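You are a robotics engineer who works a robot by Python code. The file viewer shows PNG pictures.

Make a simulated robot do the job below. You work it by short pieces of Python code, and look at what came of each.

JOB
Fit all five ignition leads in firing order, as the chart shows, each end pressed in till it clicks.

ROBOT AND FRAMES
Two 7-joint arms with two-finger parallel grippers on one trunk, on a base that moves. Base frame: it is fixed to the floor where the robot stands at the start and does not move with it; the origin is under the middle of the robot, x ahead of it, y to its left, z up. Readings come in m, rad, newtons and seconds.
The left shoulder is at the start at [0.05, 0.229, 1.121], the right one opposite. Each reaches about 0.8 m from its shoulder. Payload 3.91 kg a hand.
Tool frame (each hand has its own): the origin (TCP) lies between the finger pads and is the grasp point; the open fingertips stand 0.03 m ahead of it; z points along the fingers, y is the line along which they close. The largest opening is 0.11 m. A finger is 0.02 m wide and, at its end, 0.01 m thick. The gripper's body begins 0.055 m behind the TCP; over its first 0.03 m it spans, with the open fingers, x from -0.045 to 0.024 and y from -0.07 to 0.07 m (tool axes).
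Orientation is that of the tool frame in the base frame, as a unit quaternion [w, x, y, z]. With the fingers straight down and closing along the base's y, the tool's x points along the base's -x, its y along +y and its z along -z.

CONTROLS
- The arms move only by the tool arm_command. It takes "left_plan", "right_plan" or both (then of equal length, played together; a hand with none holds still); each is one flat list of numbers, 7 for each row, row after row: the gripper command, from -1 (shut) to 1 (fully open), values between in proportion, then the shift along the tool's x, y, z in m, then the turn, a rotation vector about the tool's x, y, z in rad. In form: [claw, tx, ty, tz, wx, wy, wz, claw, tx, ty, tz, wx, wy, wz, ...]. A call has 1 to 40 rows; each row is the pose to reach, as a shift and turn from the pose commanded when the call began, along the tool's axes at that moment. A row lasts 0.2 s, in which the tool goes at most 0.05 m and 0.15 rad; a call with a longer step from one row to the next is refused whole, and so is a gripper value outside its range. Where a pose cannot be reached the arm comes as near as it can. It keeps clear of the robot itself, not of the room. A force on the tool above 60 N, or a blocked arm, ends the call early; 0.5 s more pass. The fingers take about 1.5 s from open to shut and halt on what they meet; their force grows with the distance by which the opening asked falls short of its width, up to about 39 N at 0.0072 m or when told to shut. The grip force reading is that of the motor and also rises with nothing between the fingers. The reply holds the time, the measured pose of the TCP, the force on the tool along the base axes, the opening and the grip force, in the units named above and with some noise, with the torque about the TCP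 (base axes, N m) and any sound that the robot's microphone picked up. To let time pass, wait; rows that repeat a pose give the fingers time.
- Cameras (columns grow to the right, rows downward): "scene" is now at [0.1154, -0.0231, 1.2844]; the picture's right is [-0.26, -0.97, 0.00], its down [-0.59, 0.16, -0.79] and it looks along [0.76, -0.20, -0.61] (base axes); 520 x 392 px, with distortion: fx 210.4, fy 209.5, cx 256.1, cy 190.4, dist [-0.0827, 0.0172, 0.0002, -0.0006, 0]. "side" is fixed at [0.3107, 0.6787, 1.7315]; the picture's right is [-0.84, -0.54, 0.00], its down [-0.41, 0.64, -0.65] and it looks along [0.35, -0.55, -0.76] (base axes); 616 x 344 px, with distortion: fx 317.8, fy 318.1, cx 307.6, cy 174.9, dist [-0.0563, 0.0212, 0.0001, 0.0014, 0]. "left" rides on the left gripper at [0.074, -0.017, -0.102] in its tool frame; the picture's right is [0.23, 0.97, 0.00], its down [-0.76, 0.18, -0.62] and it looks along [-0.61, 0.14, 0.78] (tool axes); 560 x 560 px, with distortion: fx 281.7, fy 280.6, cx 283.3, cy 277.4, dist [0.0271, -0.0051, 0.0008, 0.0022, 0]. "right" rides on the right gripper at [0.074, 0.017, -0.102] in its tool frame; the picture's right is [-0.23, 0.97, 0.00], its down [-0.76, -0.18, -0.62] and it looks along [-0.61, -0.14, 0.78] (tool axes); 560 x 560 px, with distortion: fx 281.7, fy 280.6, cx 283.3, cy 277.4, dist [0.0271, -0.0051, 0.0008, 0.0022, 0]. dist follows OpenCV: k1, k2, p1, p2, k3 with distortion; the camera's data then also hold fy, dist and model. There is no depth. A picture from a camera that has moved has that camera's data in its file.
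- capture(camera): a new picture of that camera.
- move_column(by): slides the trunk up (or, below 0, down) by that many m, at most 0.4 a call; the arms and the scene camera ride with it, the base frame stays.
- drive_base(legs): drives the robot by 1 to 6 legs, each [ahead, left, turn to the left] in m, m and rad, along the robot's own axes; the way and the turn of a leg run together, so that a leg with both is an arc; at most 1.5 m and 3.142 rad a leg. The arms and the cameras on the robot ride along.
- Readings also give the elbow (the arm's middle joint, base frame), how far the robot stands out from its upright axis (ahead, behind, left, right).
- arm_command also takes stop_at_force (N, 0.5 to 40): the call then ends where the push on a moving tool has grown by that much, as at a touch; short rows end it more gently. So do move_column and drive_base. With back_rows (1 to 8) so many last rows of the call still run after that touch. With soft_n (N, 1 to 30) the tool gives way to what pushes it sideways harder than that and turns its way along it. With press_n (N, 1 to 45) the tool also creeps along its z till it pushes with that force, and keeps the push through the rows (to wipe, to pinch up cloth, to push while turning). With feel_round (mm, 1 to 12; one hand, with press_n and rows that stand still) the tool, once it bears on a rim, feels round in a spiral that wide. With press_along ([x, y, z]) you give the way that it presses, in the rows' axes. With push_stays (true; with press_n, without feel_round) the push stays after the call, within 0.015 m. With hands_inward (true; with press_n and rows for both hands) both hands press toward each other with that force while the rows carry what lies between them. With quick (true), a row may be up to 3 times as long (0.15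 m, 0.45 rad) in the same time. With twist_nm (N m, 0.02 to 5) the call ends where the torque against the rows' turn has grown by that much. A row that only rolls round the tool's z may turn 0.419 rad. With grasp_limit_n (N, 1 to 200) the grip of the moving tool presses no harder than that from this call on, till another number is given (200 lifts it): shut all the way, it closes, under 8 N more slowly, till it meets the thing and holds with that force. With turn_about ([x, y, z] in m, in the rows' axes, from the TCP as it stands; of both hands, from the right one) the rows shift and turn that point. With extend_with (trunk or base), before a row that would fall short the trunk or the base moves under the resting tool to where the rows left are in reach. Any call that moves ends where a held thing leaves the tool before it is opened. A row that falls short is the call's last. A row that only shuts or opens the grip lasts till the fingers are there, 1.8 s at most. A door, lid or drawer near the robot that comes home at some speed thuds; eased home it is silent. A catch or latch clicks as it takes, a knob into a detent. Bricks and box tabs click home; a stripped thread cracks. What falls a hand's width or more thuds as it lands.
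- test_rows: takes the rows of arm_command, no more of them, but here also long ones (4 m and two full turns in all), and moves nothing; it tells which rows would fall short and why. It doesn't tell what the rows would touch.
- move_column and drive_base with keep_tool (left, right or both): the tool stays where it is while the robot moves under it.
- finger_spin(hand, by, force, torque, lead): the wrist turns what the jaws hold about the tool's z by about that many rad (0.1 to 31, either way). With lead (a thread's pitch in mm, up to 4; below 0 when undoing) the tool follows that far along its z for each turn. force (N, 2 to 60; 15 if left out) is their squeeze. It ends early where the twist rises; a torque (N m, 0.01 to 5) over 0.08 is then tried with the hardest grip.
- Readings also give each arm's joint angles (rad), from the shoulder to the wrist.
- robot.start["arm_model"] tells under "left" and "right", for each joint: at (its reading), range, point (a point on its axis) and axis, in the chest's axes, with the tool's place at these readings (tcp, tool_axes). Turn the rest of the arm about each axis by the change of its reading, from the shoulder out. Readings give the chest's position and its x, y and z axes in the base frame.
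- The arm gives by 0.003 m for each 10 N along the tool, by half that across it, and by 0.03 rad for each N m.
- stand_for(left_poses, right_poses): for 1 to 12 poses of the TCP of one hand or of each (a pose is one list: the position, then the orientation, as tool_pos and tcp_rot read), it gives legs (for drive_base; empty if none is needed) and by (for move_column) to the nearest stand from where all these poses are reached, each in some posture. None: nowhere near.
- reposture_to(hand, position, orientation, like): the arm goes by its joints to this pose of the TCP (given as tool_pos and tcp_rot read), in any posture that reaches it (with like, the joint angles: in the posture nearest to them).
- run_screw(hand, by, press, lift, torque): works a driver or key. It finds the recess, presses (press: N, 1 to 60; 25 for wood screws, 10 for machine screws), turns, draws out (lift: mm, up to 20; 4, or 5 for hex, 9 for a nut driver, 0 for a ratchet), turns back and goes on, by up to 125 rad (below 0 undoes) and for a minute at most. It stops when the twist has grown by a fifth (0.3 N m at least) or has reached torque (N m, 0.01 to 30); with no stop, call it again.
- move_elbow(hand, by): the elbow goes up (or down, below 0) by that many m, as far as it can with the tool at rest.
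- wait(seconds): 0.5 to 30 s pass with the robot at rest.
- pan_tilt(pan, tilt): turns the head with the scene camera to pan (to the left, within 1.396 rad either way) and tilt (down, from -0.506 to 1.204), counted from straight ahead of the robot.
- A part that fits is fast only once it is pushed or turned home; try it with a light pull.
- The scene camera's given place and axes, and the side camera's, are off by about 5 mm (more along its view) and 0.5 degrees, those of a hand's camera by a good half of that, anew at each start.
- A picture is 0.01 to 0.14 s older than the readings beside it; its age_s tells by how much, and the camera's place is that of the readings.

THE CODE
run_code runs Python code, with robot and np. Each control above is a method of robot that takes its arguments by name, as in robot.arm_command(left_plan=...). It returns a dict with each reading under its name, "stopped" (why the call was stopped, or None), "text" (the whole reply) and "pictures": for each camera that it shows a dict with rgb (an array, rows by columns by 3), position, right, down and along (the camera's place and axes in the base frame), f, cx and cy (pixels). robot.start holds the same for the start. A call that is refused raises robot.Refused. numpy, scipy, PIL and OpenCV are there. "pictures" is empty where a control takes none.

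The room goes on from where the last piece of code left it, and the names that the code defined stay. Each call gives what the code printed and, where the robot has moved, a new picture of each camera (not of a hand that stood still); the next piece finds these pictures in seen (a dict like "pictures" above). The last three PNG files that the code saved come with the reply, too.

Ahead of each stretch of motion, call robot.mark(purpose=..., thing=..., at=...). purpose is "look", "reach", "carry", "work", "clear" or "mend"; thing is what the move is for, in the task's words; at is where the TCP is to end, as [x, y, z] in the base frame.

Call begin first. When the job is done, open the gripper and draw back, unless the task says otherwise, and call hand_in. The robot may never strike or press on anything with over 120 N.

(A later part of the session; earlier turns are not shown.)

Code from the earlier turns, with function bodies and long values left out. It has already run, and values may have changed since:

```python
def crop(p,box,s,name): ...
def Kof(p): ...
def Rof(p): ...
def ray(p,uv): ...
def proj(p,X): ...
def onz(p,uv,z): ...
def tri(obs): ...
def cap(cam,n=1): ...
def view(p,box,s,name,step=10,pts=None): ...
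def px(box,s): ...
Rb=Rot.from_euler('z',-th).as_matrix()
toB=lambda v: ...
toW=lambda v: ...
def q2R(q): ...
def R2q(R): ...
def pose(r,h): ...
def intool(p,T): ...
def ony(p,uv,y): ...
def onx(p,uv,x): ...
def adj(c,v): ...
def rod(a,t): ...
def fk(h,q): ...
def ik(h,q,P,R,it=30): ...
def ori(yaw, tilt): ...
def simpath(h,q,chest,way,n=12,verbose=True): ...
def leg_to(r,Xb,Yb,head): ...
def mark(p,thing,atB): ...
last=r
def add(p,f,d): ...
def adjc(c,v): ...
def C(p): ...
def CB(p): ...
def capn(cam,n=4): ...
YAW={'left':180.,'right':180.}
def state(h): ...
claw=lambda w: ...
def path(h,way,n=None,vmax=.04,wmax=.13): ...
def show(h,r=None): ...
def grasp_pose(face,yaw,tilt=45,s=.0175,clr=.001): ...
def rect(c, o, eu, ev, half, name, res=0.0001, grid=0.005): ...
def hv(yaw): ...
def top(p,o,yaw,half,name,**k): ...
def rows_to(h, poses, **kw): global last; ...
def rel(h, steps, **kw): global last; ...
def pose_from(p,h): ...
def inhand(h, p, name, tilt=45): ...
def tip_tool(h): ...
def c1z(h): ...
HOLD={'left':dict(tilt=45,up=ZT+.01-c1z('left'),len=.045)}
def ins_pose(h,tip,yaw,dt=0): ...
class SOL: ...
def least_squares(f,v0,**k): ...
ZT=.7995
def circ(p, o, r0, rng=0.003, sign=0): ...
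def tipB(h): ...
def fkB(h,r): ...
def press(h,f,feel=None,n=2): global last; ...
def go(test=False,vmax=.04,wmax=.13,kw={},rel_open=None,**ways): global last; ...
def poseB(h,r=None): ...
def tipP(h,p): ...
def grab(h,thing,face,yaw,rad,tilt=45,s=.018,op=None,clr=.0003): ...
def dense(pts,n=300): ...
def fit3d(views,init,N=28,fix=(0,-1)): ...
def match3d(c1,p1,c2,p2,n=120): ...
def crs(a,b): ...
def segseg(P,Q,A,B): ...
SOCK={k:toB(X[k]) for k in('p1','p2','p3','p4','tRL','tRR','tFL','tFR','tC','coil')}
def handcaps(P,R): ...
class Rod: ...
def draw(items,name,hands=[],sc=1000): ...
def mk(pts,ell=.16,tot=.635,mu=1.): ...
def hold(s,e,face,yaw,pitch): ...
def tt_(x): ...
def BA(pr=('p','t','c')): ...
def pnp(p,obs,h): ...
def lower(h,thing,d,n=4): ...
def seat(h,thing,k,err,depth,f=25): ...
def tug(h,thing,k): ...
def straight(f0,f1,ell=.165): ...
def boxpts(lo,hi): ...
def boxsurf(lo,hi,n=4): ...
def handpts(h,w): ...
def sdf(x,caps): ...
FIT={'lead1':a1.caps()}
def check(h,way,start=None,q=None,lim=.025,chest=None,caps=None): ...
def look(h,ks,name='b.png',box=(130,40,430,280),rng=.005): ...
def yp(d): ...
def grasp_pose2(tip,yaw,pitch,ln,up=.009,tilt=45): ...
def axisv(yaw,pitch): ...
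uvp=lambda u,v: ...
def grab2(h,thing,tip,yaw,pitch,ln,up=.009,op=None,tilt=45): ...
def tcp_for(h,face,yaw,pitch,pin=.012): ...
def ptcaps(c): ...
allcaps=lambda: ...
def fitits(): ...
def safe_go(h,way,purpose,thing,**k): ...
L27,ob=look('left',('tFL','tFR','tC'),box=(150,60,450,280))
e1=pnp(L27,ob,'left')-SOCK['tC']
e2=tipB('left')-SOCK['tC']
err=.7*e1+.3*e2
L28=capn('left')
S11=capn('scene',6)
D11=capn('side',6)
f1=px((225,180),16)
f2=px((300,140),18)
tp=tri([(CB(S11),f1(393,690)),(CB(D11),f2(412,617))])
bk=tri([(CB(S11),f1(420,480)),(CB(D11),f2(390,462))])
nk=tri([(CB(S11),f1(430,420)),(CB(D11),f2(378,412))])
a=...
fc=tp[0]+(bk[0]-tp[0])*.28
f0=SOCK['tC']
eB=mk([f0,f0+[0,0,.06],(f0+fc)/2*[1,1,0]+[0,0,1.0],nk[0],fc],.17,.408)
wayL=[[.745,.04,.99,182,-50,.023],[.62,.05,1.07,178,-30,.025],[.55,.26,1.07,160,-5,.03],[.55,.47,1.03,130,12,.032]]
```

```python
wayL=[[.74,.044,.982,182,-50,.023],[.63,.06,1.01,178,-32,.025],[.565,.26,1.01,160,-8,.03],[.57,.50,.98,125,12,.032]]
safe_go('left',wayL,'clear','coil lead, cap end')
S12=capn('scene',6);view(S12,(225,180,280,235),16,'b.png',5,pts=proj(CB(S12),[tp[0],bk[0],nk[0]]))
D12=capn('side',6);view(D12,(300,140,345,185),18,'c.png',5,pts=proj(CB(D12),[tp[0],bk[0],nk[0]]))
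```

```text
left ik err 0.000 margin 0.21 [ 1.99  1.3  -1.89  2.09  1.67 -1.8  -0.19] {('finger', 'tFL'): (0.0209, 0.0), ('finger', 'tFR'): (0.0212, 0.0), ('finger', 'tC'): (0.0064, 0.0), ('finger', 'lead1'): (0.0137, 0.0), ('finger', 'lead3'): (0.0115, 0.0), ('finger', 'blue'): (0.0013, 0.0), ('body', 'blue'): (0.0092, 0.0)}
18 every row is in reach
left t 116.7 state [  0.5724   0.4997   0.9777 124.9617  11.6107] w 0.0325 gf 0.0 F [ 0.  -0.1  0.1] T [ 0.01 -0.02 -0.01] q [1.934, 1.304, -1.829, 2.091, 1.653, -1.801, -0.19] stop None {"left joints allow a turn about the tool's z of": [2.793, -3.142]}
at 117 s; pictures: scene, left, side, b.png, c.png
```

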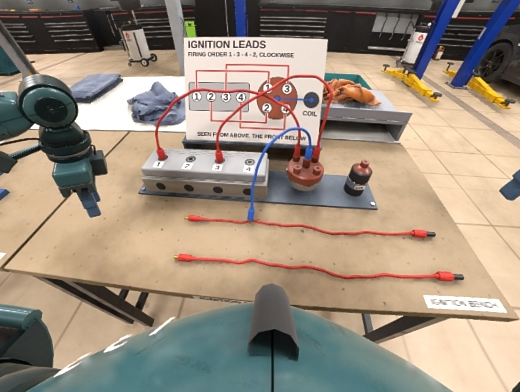

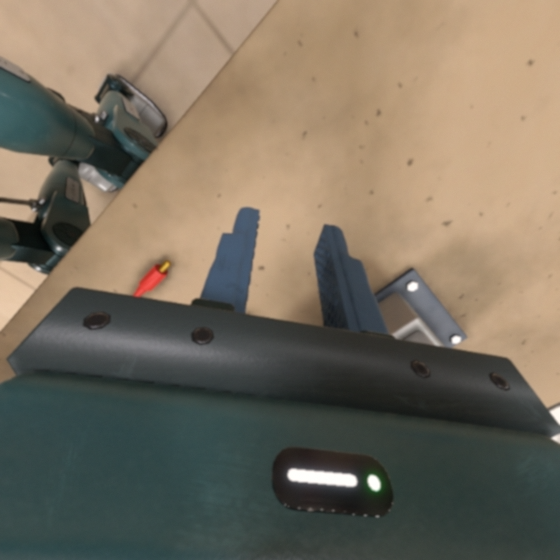

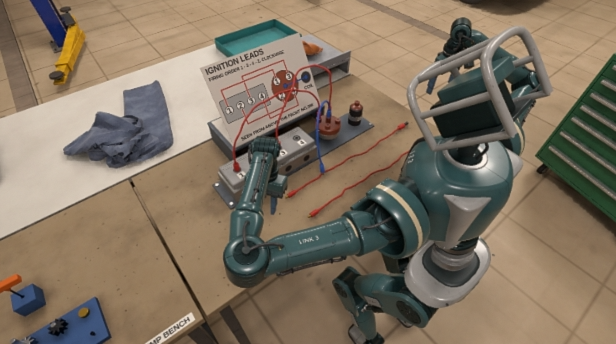

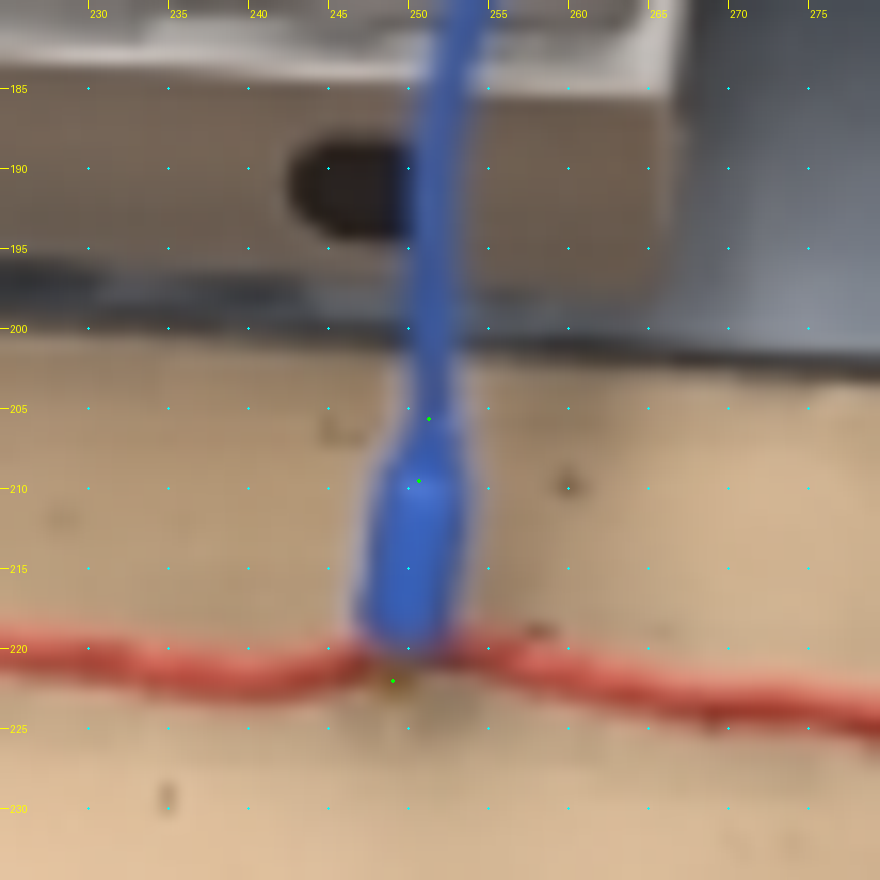

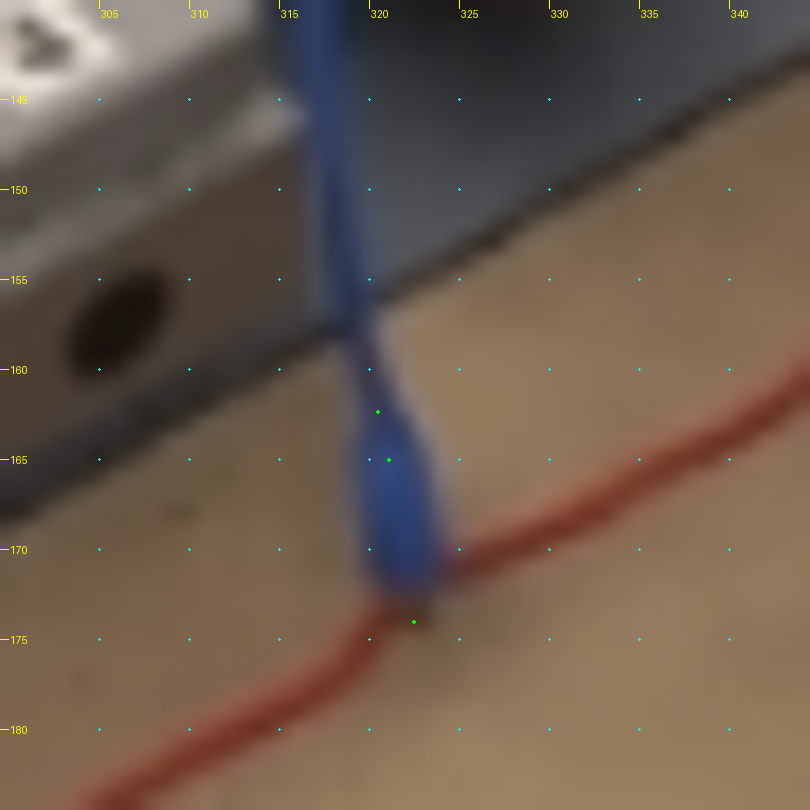

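```python
gB=grasp_pose2(tp[0],167,66,.031,.009);print(gB)
ch=toB(last['chest position']);q0=np.array(last['right_joint angles'])
for tgt in([.58,.08,.97,167,-21],[.56,-.02,1.0,167,-15],[.6,.15,.92,167,-21]):
    q1,e,m,pt=ik('right',[1.7,.5,-1.7,1.9,1.3,-1.5,1.8],np.array(tgt[:3])-ch,ori(*tgt[3:]),40);print(tgt,q1,e,m)
    for s in np.linspace(0,1,9):
        P_,R_,_,pt=fk('right',q0+(q1-q0)*s);P_=P_+ch;x=P_+np.concatenate(list(handpts('right',.11).values()))@R_.T;D=sdf(x,FIT);k=min(D,key=lambda k:D[k].min())
        a=state('right')[:3] if s==0 else a;b=np.array(tgt[:3]);t=np.clip((P_-a)@(b-a)/((b-a)@(b-a)),0,1)
        print('  ',P_.round(2),k,D[k].min().round(3),'dev',np.linalg.norm(P_-a-t*(b-a)).round(2))
```

```text
[  0.665    0.1956   0.8539 167.     -21.    ]
[0.58, 0.08, 0.97, 167, -21] [ 1.8967  0.4243 -1.7652  2.2237  1.4397 -1.5029  2.0235] 2.356601278821785e-10 0.28953735986280327
   [ 0.56 -0.27  1.09] table 0.26 dev 0.0
   [ 0.59 -0.13  1.1 ] blue 0.235 dev 0.06
   [ 0.59 -0.01  1.15] blue 0.196 dev 0.14
   [0.59 0.07 1.21] blue 0.193 dev 0.22
   [0.62 0.13 1.24] blue 0.186 dev 0.27
   [0.66 0.16 1.21] blue 0.153 dev 0.27
   [0.68 0.16 1.13] lead1 0.102 dev 0.21
   [0.65 0.14 1.03] blue 0.058 dev 0.11
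   [0.58 0.08 0.97] blue 0.103 dev 0.0
[0.56, -0.02, 1.0, 167, -15] [ 1.9518  0.8483 -1.7011  2.3844  1.5995 -1.5444  1.7489] 3.293687755444065e-10 0.1288649522664853
   [ 0.56 -0.27  1.09] table 0.26 dev 0.0
   [ 0.58 -0.14  1.11] table 0.248 dev 0.06
   [ 0.58 -0.03  1.16] blue 0.223 dev 0.15
   [0.58 0.03 1.23] blue 0.229 dev 0.23
   [0.62 0.06 1.27] blue 0.218 dev 0.28
   [0.67 0.07 1.24] blue 0.182 dev 0.28
   [0.68 0.06 1.16] blue 0.139 dev 0.22
   [0.65 0.03 1.06] blue 0.114 dev 0.12
   [ 0.56 -0.02  1.  ] table 0.169 dev 0.0
[0.6, 0.15, 0.92, 167, -21] [ 1.7475  0.1801 -1.8     1.9879  1.321  -1.4866  2.0602] 1.1207454301022961e-10 0.5204816150721596
   [ 0.56 -0.27  1.09] table 0.26 dev 0.0
   [ 0.6  -0.13  1.1 ] blue 0.226 dev 0.07
   [ 0.61 -0.    1.14] blue 0.171 dev 0.15
   [0.62 0.09 1.19] blue 0.157 dev 0.23
   [0.66 0.15 1.21] blue 0.144 dev 0.27
   [0.7  0.19 1.17] blue 0.096 dev 0.27
   [0.71 0.21 1.09] lead1 0.048 dev 0.21
   [0.68 0.2  0.99] blue 0.002 dev 0.11
   [0.6  0.15 0.92] blue 0.059 dev 0.0
at 117 s; pictures: none, as the robot has not moved
```

```python
tgt=[.57,-.05,1.04,170,-6];q1,e,m,pt=ik('right',[1.7,.5,-1.7,1.9,1.3,-1.5,1.8],np.array(tgt[:3])-ch,ori(*tgt[3:]),40);print(q1,e,m)
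pre=gB+np.r_[hv(167)*.036+[0,0,.02],0,0]
mark('reach','coil lead, coil end',pre[:3])
try:
    last=robot.reposture_to(hand='right',position=[float(v) for v in toW(tgt[:3])],orientation=R2q(Rb@ori(*tgt[3:])),like=[float(v) for v in q1]);YAW['right']=170;show('right')
    wayR=[[.585,.12,.95,168,-17,.06],[*pre,.036]]
    check('right',wayR+[gB]);go(test=True,right=wayR)
except robot.Refused as ex: print('refused',ex)
```

```text
[ 2.0191  0.9495 -1.6586  2.2316  1.8423 -1.6188  1.4509] 1.21436862441612e-10 0.2816645489107801
right t 121.9 state [  0.5698  -0.0496   1.0405 169.9042  -6.2367] w 0.1099 gf 0.1 F [0.1 0.3 0.9] T [ 0.01 -0.04 -0.03] q [1.986, 0.951, -1.623, 2.238, 1.829, -1.632, 1.466] stop None {}
right ik err 0.000 margin 0.26 [ 1.62  0.01 -1.91  1.6   1.25 -1.34  1.91] {('finger', 'blue'): (0.0079, 2.8), ('finger', 'table'): (0.0228, 3.0), ('body', 'blue'): (0.0217, 3.0)}
10 rows every row is in reach
at 122 s; pictures: scene, right, side
```

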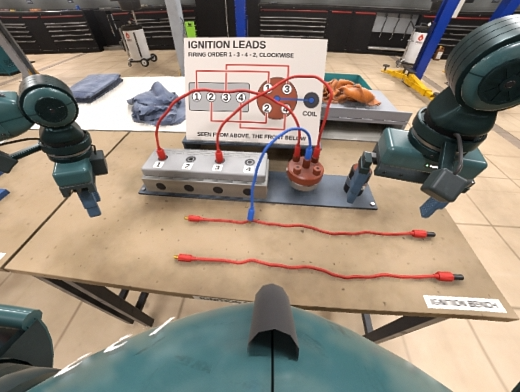

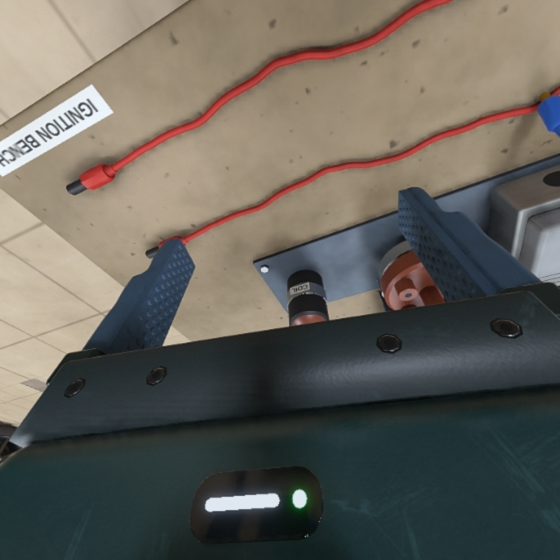

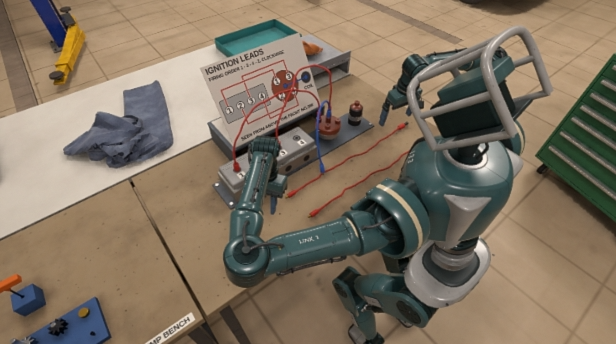

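```python
R3p=capn('right');view(R3p,(490,60,560,160),10,'b.png',pts=proj(CB(R3p),[tp[0]-axisv(167,66)*k for k in(0,.012,.027,.042)]))
mark('reach','coil lead, coil end',pre[:3]);go(right=wayR)
R4=capn('right');rect(CB(R4),tp[0]-axisv(167,66)*.012,hv(77),axisv(167,66),(.035,.05),'a.png')
```

```text
right t 124.4 state [  0.6273   0.2033   0.871  167.1725 -20.9687] w 0.0353 gf 0.0 F [-0.5  0.5 -0.4] T [-0.01 -0.01 -0.04] q [1.66, -0.009, -1.88, 1.716, 1.272, -1.401, 2.012] stop None {"right joints allow a turn about the tool's z of": [1.396, -5.061]}
at 124 s; pictures: scene, right, side, b.png, a.png
```

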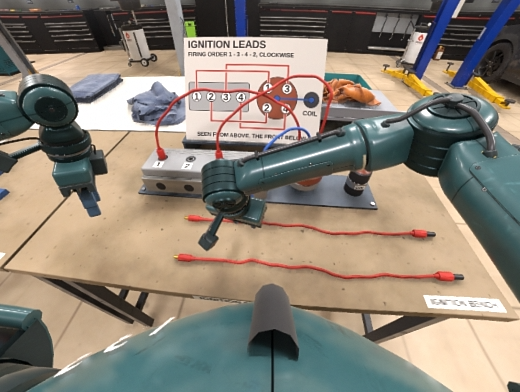

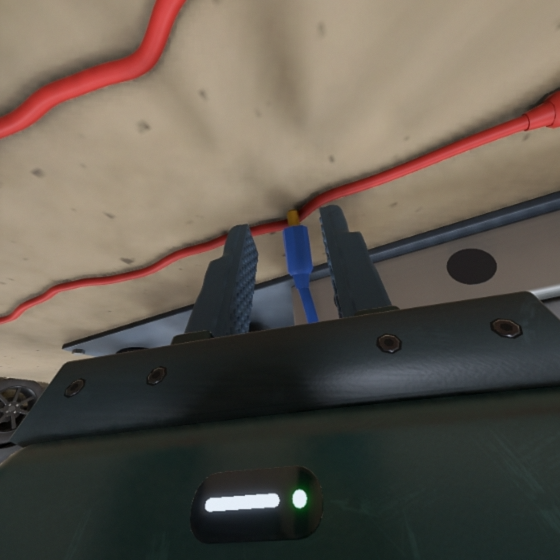

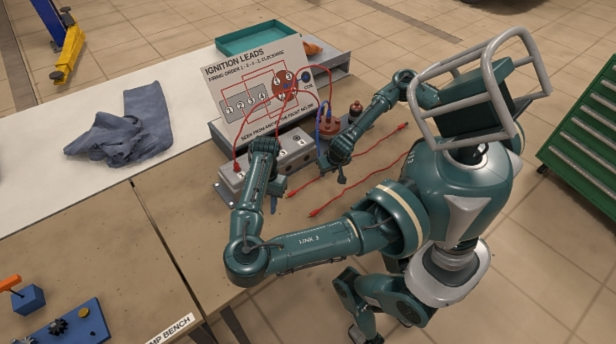

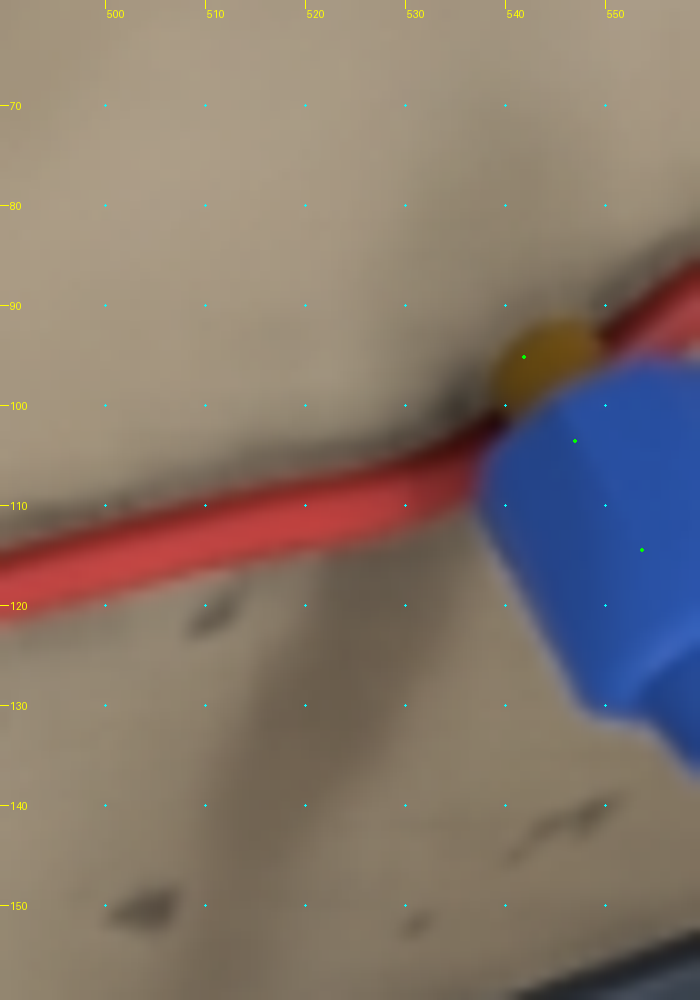

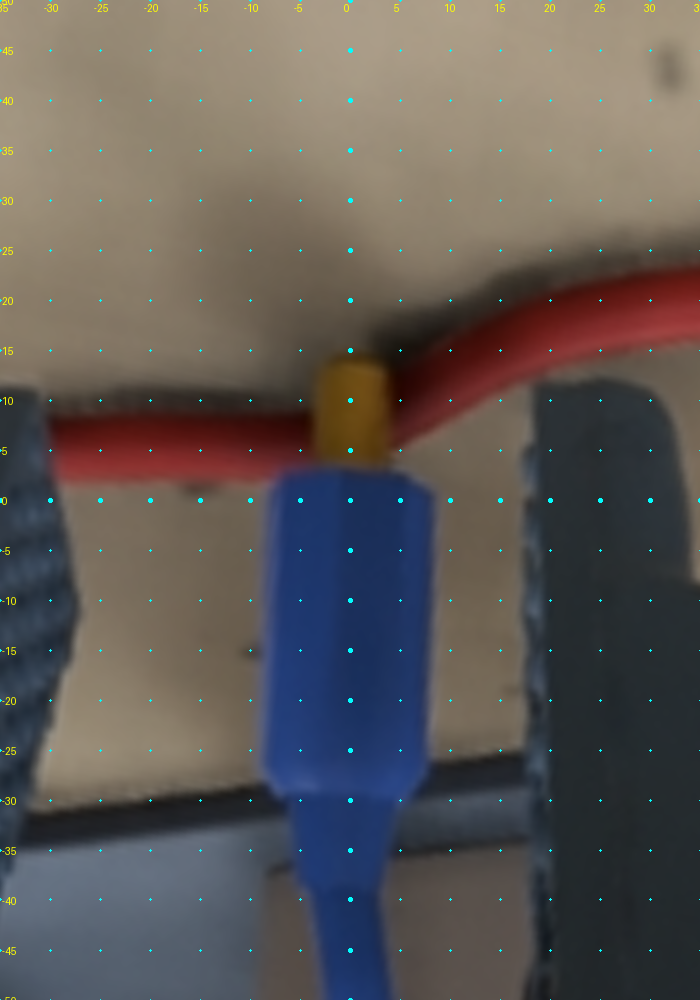

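```python
tip=tp[0]+axisv(167,66)*.0013-hv(77)*.0002
grab2('right','coil lead, coil end',tip,167,66,.031,.009)
R5=capn('right');inhand('right',R5,'a.png')
D13=capn('side',6);view(D13,(300,140,345,185),18,'c.png',5,pts=proj(CB(D13),[tipB('right')-axisv(167,66)*k for k in(0,.012,.042,.052)]))
w=ins_pose('right',SOCK['coil']+[0,0,.026],195)
wayR=[tcp_for('right',[.664,.19,.87],168,70),tcp_for('right',[.65,.04,.96],180,85),tcp_for('right',[.74,-.105,.975],192,90),w]
FIT.pop('blue');check('right',wayR+[ins_pose('right',SOCK['coil']-[0,0,.012],195)]);go(test=True,right=wayR)
```

```text
right t 125.7 state [  0.666    0.1953   0.8535 167.1017 -20.7731] w 0.0353 gf 0.1 F [-0.1 -1.2  0.5] T [ 0.    0.02 -0.03] q [1.625, 0.01, -1.915, 1.599, 1.253, -1.326, 1.906] stop None {"right joints allow a turn about the tool's z of": [2.094, -4.887]}
right t 126.5 state [  0.666    0.1953   0.8534 167.1018 -20.7784] w 0.0154 gf 39.1 F [-0.2 -0.1  0.9] T [-0.02  0.   -0.03] q [1.625, 0.01, -1.915, 1.599, 1.253, -1.326, 1.906] stop None {'left_mean force': [0.24, 0.13, 0.01], 'right_mean force': [0.27, -0.2, 0.07], "right joints allow a turn about the tool's z of": [2.094, -4.887]}
{'tilt': 45, 'up': np.float64(0.009989991822706127), 'len': np.float64(0.03230760562865147), 'y': 0}
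right ik err 0.000 margin 0.11 [ 1.68  1.05 -1.81  1.84  1.05 -0.78  0.78] {('finger', 'table'): (0.0223, 0.0), ('finger', 'coil'): (0.0062, 5.0), ('finger', 'coilb'): (0.0238, 5.0)}
14 rows every row is in reach
at 127 s; pictures: scene, right, side, a.png, c.png
```

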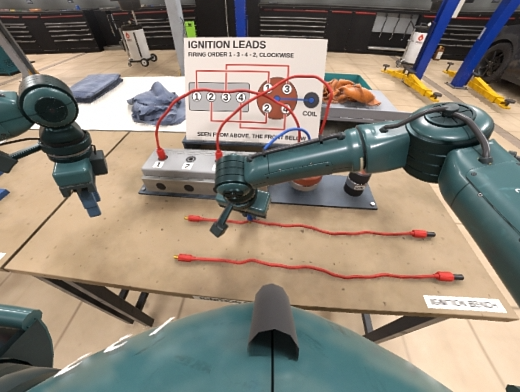

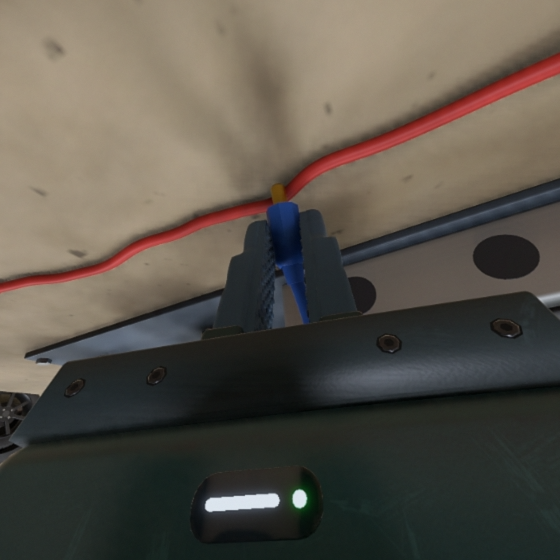

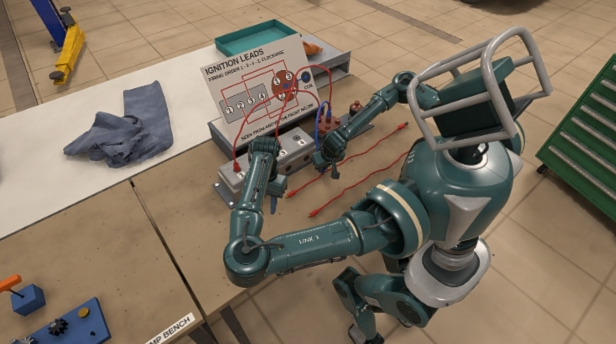

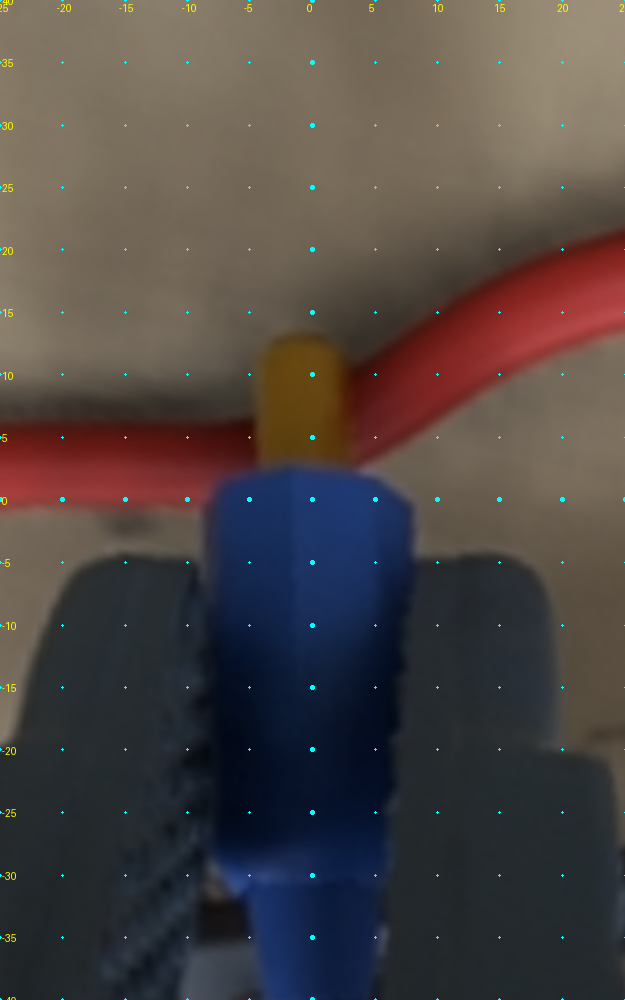

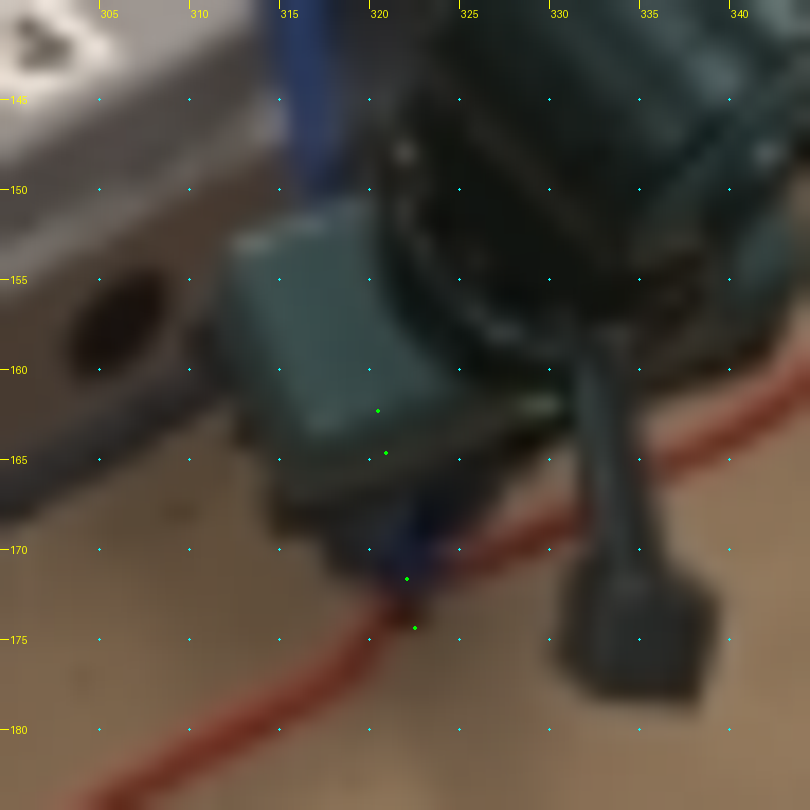

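```python
HOLD['right'].update(len=.032,y=-.0005)
e=eB.copy();e.GJ=1.3;e.move(1,[e.end(1),[.664,.19,.87,168,70],[.65,.04,.96,188,85],[.745,-.115,.975,212,90],[*(SOCK['coil']+[0,0,.038]),220,90],[*SOCK['coil'],220,90]],allcaps());print(e.Th);eF=e
FIT['blue']=e.caps()
def newlead(f0,f1,ell,mb):
    a=straight(f0,f1,ell);a.m[0]=mb;a.m[1]=mb*.6;a.m[-1]=mb*1.5;a.m[-2]=mb*.9;a.GJ=1.3;return a
for nm,W_,e_ in(('a.png',[[.661,.365,.8085,90,0],[.658,.36,.87,92,10],[.66,.17,.98,135,60],[.73,.035,.98,175,88],[*(SOCK['tFR']+[0,0,.038]),182,90],[*SOCK['tFR'],182,90]],0),
    ('b.png',[[.6626,-.276,.8085,270,0],[.66,-.27,.87,268,10],[.64,-.02,.99,225,60],[.72,.19,1.0,185,88],[*(SOCK['p4']+[0,0,.05]),180,90],[*SOCK['p4'],180,90]],1)):
  its=fitits()
  for ell,mb,col in((.175,.17,'blue'),(.16,.17,'green'),(.19,.17,'red')):
    c=newlead([.661,.365],[.6626,-.276],ell,mb);c.move(e_,W_,allcaps());print(c.end(1-e_));its+=[(c.x,col,4)]
    if col=='blue': its+=[(x,col,1) for x in c.tr]
  draw(its,nm)
```

```text
3.6716184568062658
[  0.6495  -0.2782   0.806  239.3613   2.3212]
[  0.6455  -0.274    0.8068 237.8725   0.8239]
[  0.6548  -0.2814   0.8054 176.2057  46.2643]
[ 0.6417  0.3684  0.807  76.4471  0.3554]
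[ 0.6598  0.3643  0.8081 80.6784 -2.0277]
[ 0.645   0.3705  0.8062 56.7735 10.0253]
at 127 s; pictures: a.png, b.png
```

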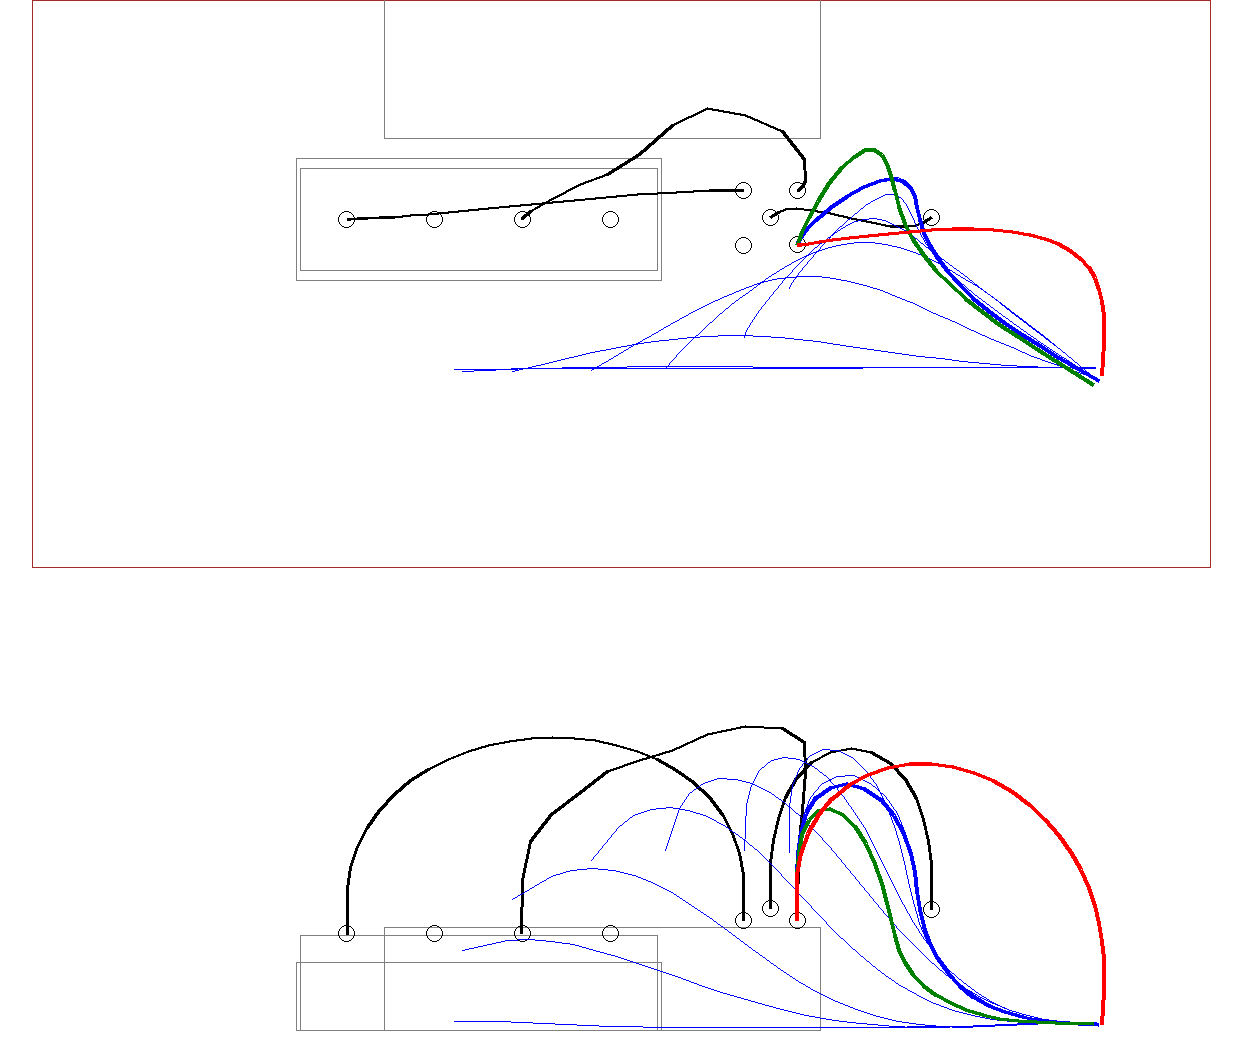

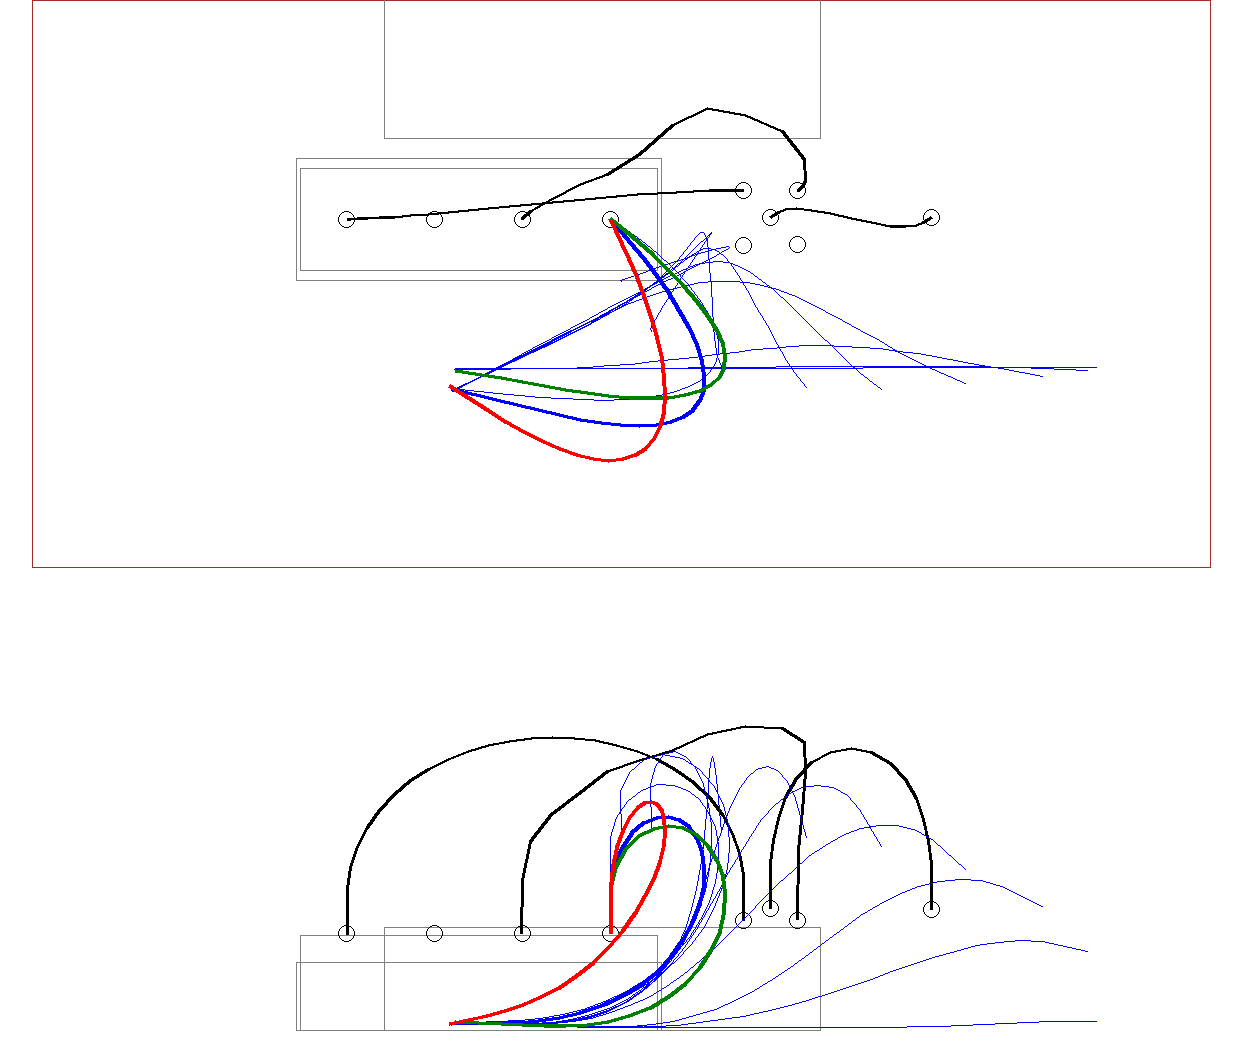

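```python
its=fitits();C4={}
for ell,th0,col in((.175,0,'blue'),(.16,0,'green'),(.19,0,'red'),(.175,-2,'orange')):
    c=newlead([.661,.365],[.6626,-.276],ell,.17);c.move(0,[[.661,.365,.8085,90,0],[.658,.36,.87,92,10],[.66,.17,.98,125,65],[.73,.035,.98,168,90],[*(SOCK['tFR']+[0,0,.038]),175,90],[*SOCK['tFR'],175,90]],allcaps())
    s=c.end(1);c.Th=th0;c.move(1,[s,s+[-.005,.01,.06,-3,10],[.61,-.03,.99,(s[3]+160)/2,70],[.71,.2,1.0,165,90],[*(SOCK['p4']+[0,0,.05]),160,90],[*SOCK['p4'],160,90]],allcaps());print(s,c.Th);its+=[(c.x,col,4)];C4[col]=c
    if col=='blue': its+=[(x,col,1) for x in c.tr]
draw(its,'a.png',hands=c.copy().hold(0,SOCK['tFL'],180,90))
```

```text
[  0.6522  -0.2796   0.8054 175.3452  30.2177] 0.006527791602398025
[  0.6479  -0.2756   0.8067 240.7577   0.7862] -3.946031797637418
[  0.6562  -0.2819   0.8053 176.3915  46.6106] 0.0838732464853873
[  0.6522  -0.2796   0.8054 175.3452  30.2177] 3.6143545822565777
at 127 s; pictures: a.png
```

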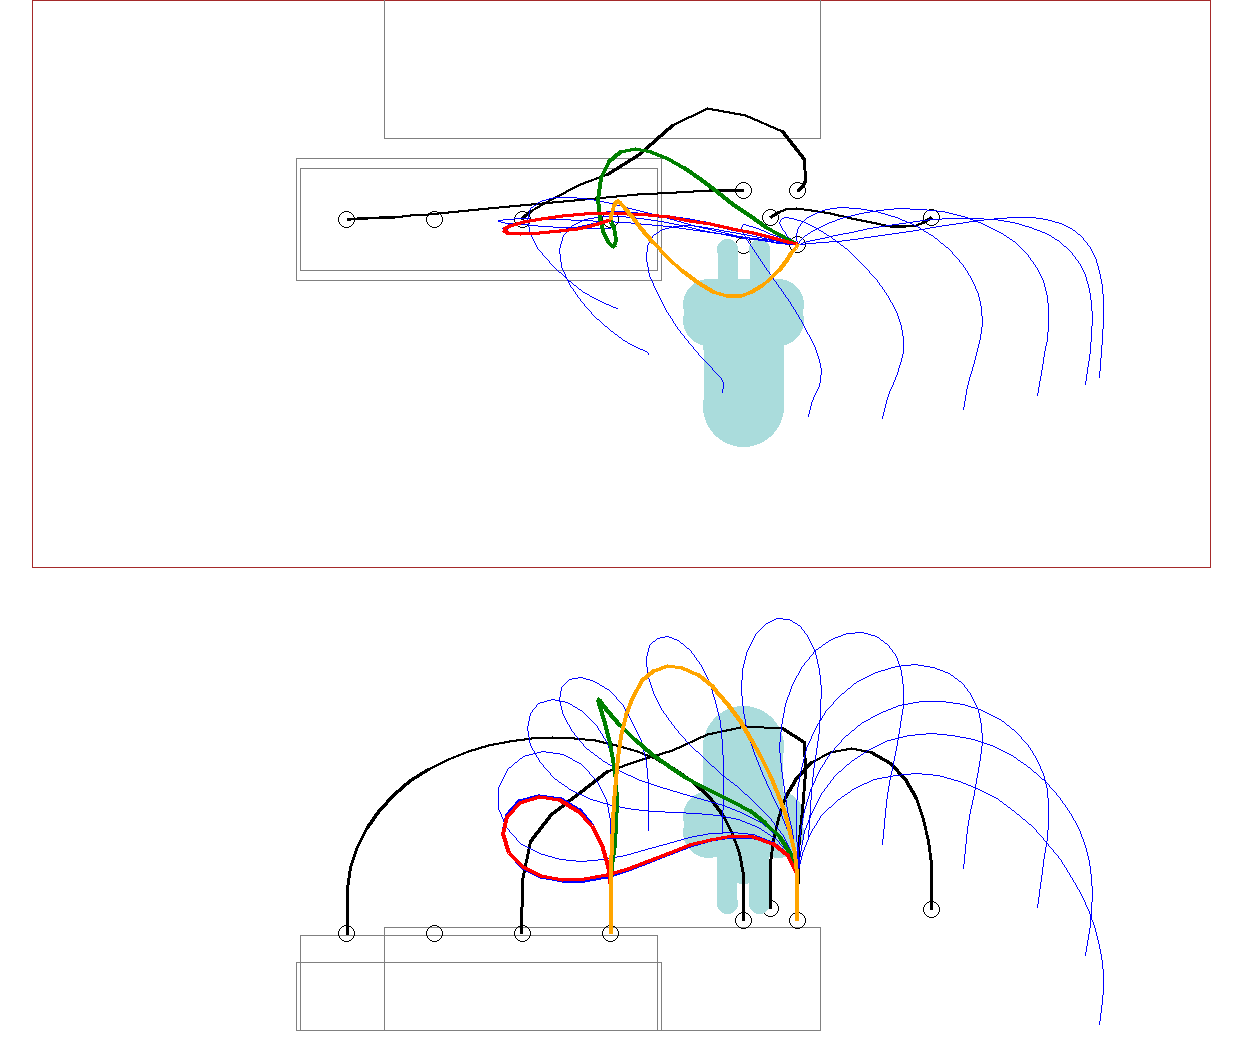

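```python
w=ins_pose('right',SOCK['coil']+[0,0,.026],215)
wayR=[tcp_for('right',[.664,.19,.87],168,70),tcp_for('right',[.65,.04,.96],186,85),tcp_for('right',[.745,-.115,.975],208,90),w]
g=grasp_pose([.661,.365],90,45,.019)
wayL=[[.58,.49,.975,122,15,.032],[*(g[:3]+[0,0,.042]),90,45,.032]]
cp={k:v for k,v in FIT.items() if k!='blue'}
check('right',wayR+[ins_pose('right',SOCK['coil']-[0,0,.012],215)],caps=cp);wayL=wayL[1:];check('left',wayL+[g])
def both(ways,purpose,thing,at,**k):
    n=max(len(path(h,w_)[0]) for h,w_ in ways.items());t=robot.test_rows(**{h+'_plan':[float(x) for x in path(h,w_,n)[0].ravel()] for h,w_ in ways.items()})['text'];print(n,t);assert 'every row' in t
    mark(purpose,thing,at);go(**ways,**k)
both(dict(left=wayL,right=wayR),'carry','coil lead, coil end',w[:3])
R6,ob=look('right',('coil','tFR','tFL'),box=(200,20,560,280));print(tipB('right')-SOCK['coil'])
L29=capn('left');top(L29,[.661,.365,ZT+.008],90,(.035,.05),'c.png')
```

```text
right ik err 0.000 margin 0.10 [ 1.64  1.09 -1.77  1.7   1.59 -0.65 -0.  ] {('finger', 'table'): (0.0223, 0.0), ('finger', 'coil'): (0.0059, 5.0), ('finger', 'coilb'): (0.0235, 5.0)}
left ik err 0.000 margin 0.19 [ 1.67  0.23 -2.23  1.59  1.48 -1.69 -0.22] {('body', 'block'): (0.019, 2.0), ('finger', 'table'): (0.001, 2.0)}
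15 every row is in reach
left t 130.3 state [ 0.6586  0.3321  0.8692 89.8584 45.3138] w 0.0325 gf 0.2 F [-0.3 -0.1  0.2] T [ 0.03 -0.01 -0.03] q [1.674, 0.311, -2.086, 1.658, 1.436, -1.848, -0.246] stop None {"left joints allow a turn about the tool's z of": [2.618, -3.142], "right joints allow a turn about the tool's z of": [3.142, -2.967]}
right t 130.3 state [  0.7972  -0.121    0.9941 214.9559 -44.9427] w 0.0154 gf 38.9 F [-0.3 -0.9  1. ] T [-0.03 -0.    0.05] q [1.932, 1.058, -2.026, 1.71, 1.733, -0.628, -0.012] stop None {"left joints allow a turn about the tool's z of": [2.618, -3.142], "right joints allow a turn about the tool's z of": [3.142, -2.967]}
coil [ 0.002  -0.0007  0.    ] [267.7249 140.4303] r 4.1 sc 59
tFR [ 0.0058 -0.004   0.    ] [457.4329 127.0587] r 1.4 sc 27
tFL [ 0.0004 -0.0019  0.    ] [513.9311 132.6042] r 3.9 sc 30
[-0.0002  0.0002  0.0273]
at 130 s; pictures: scene, right, left, side, b.png, a.png, c.png
```

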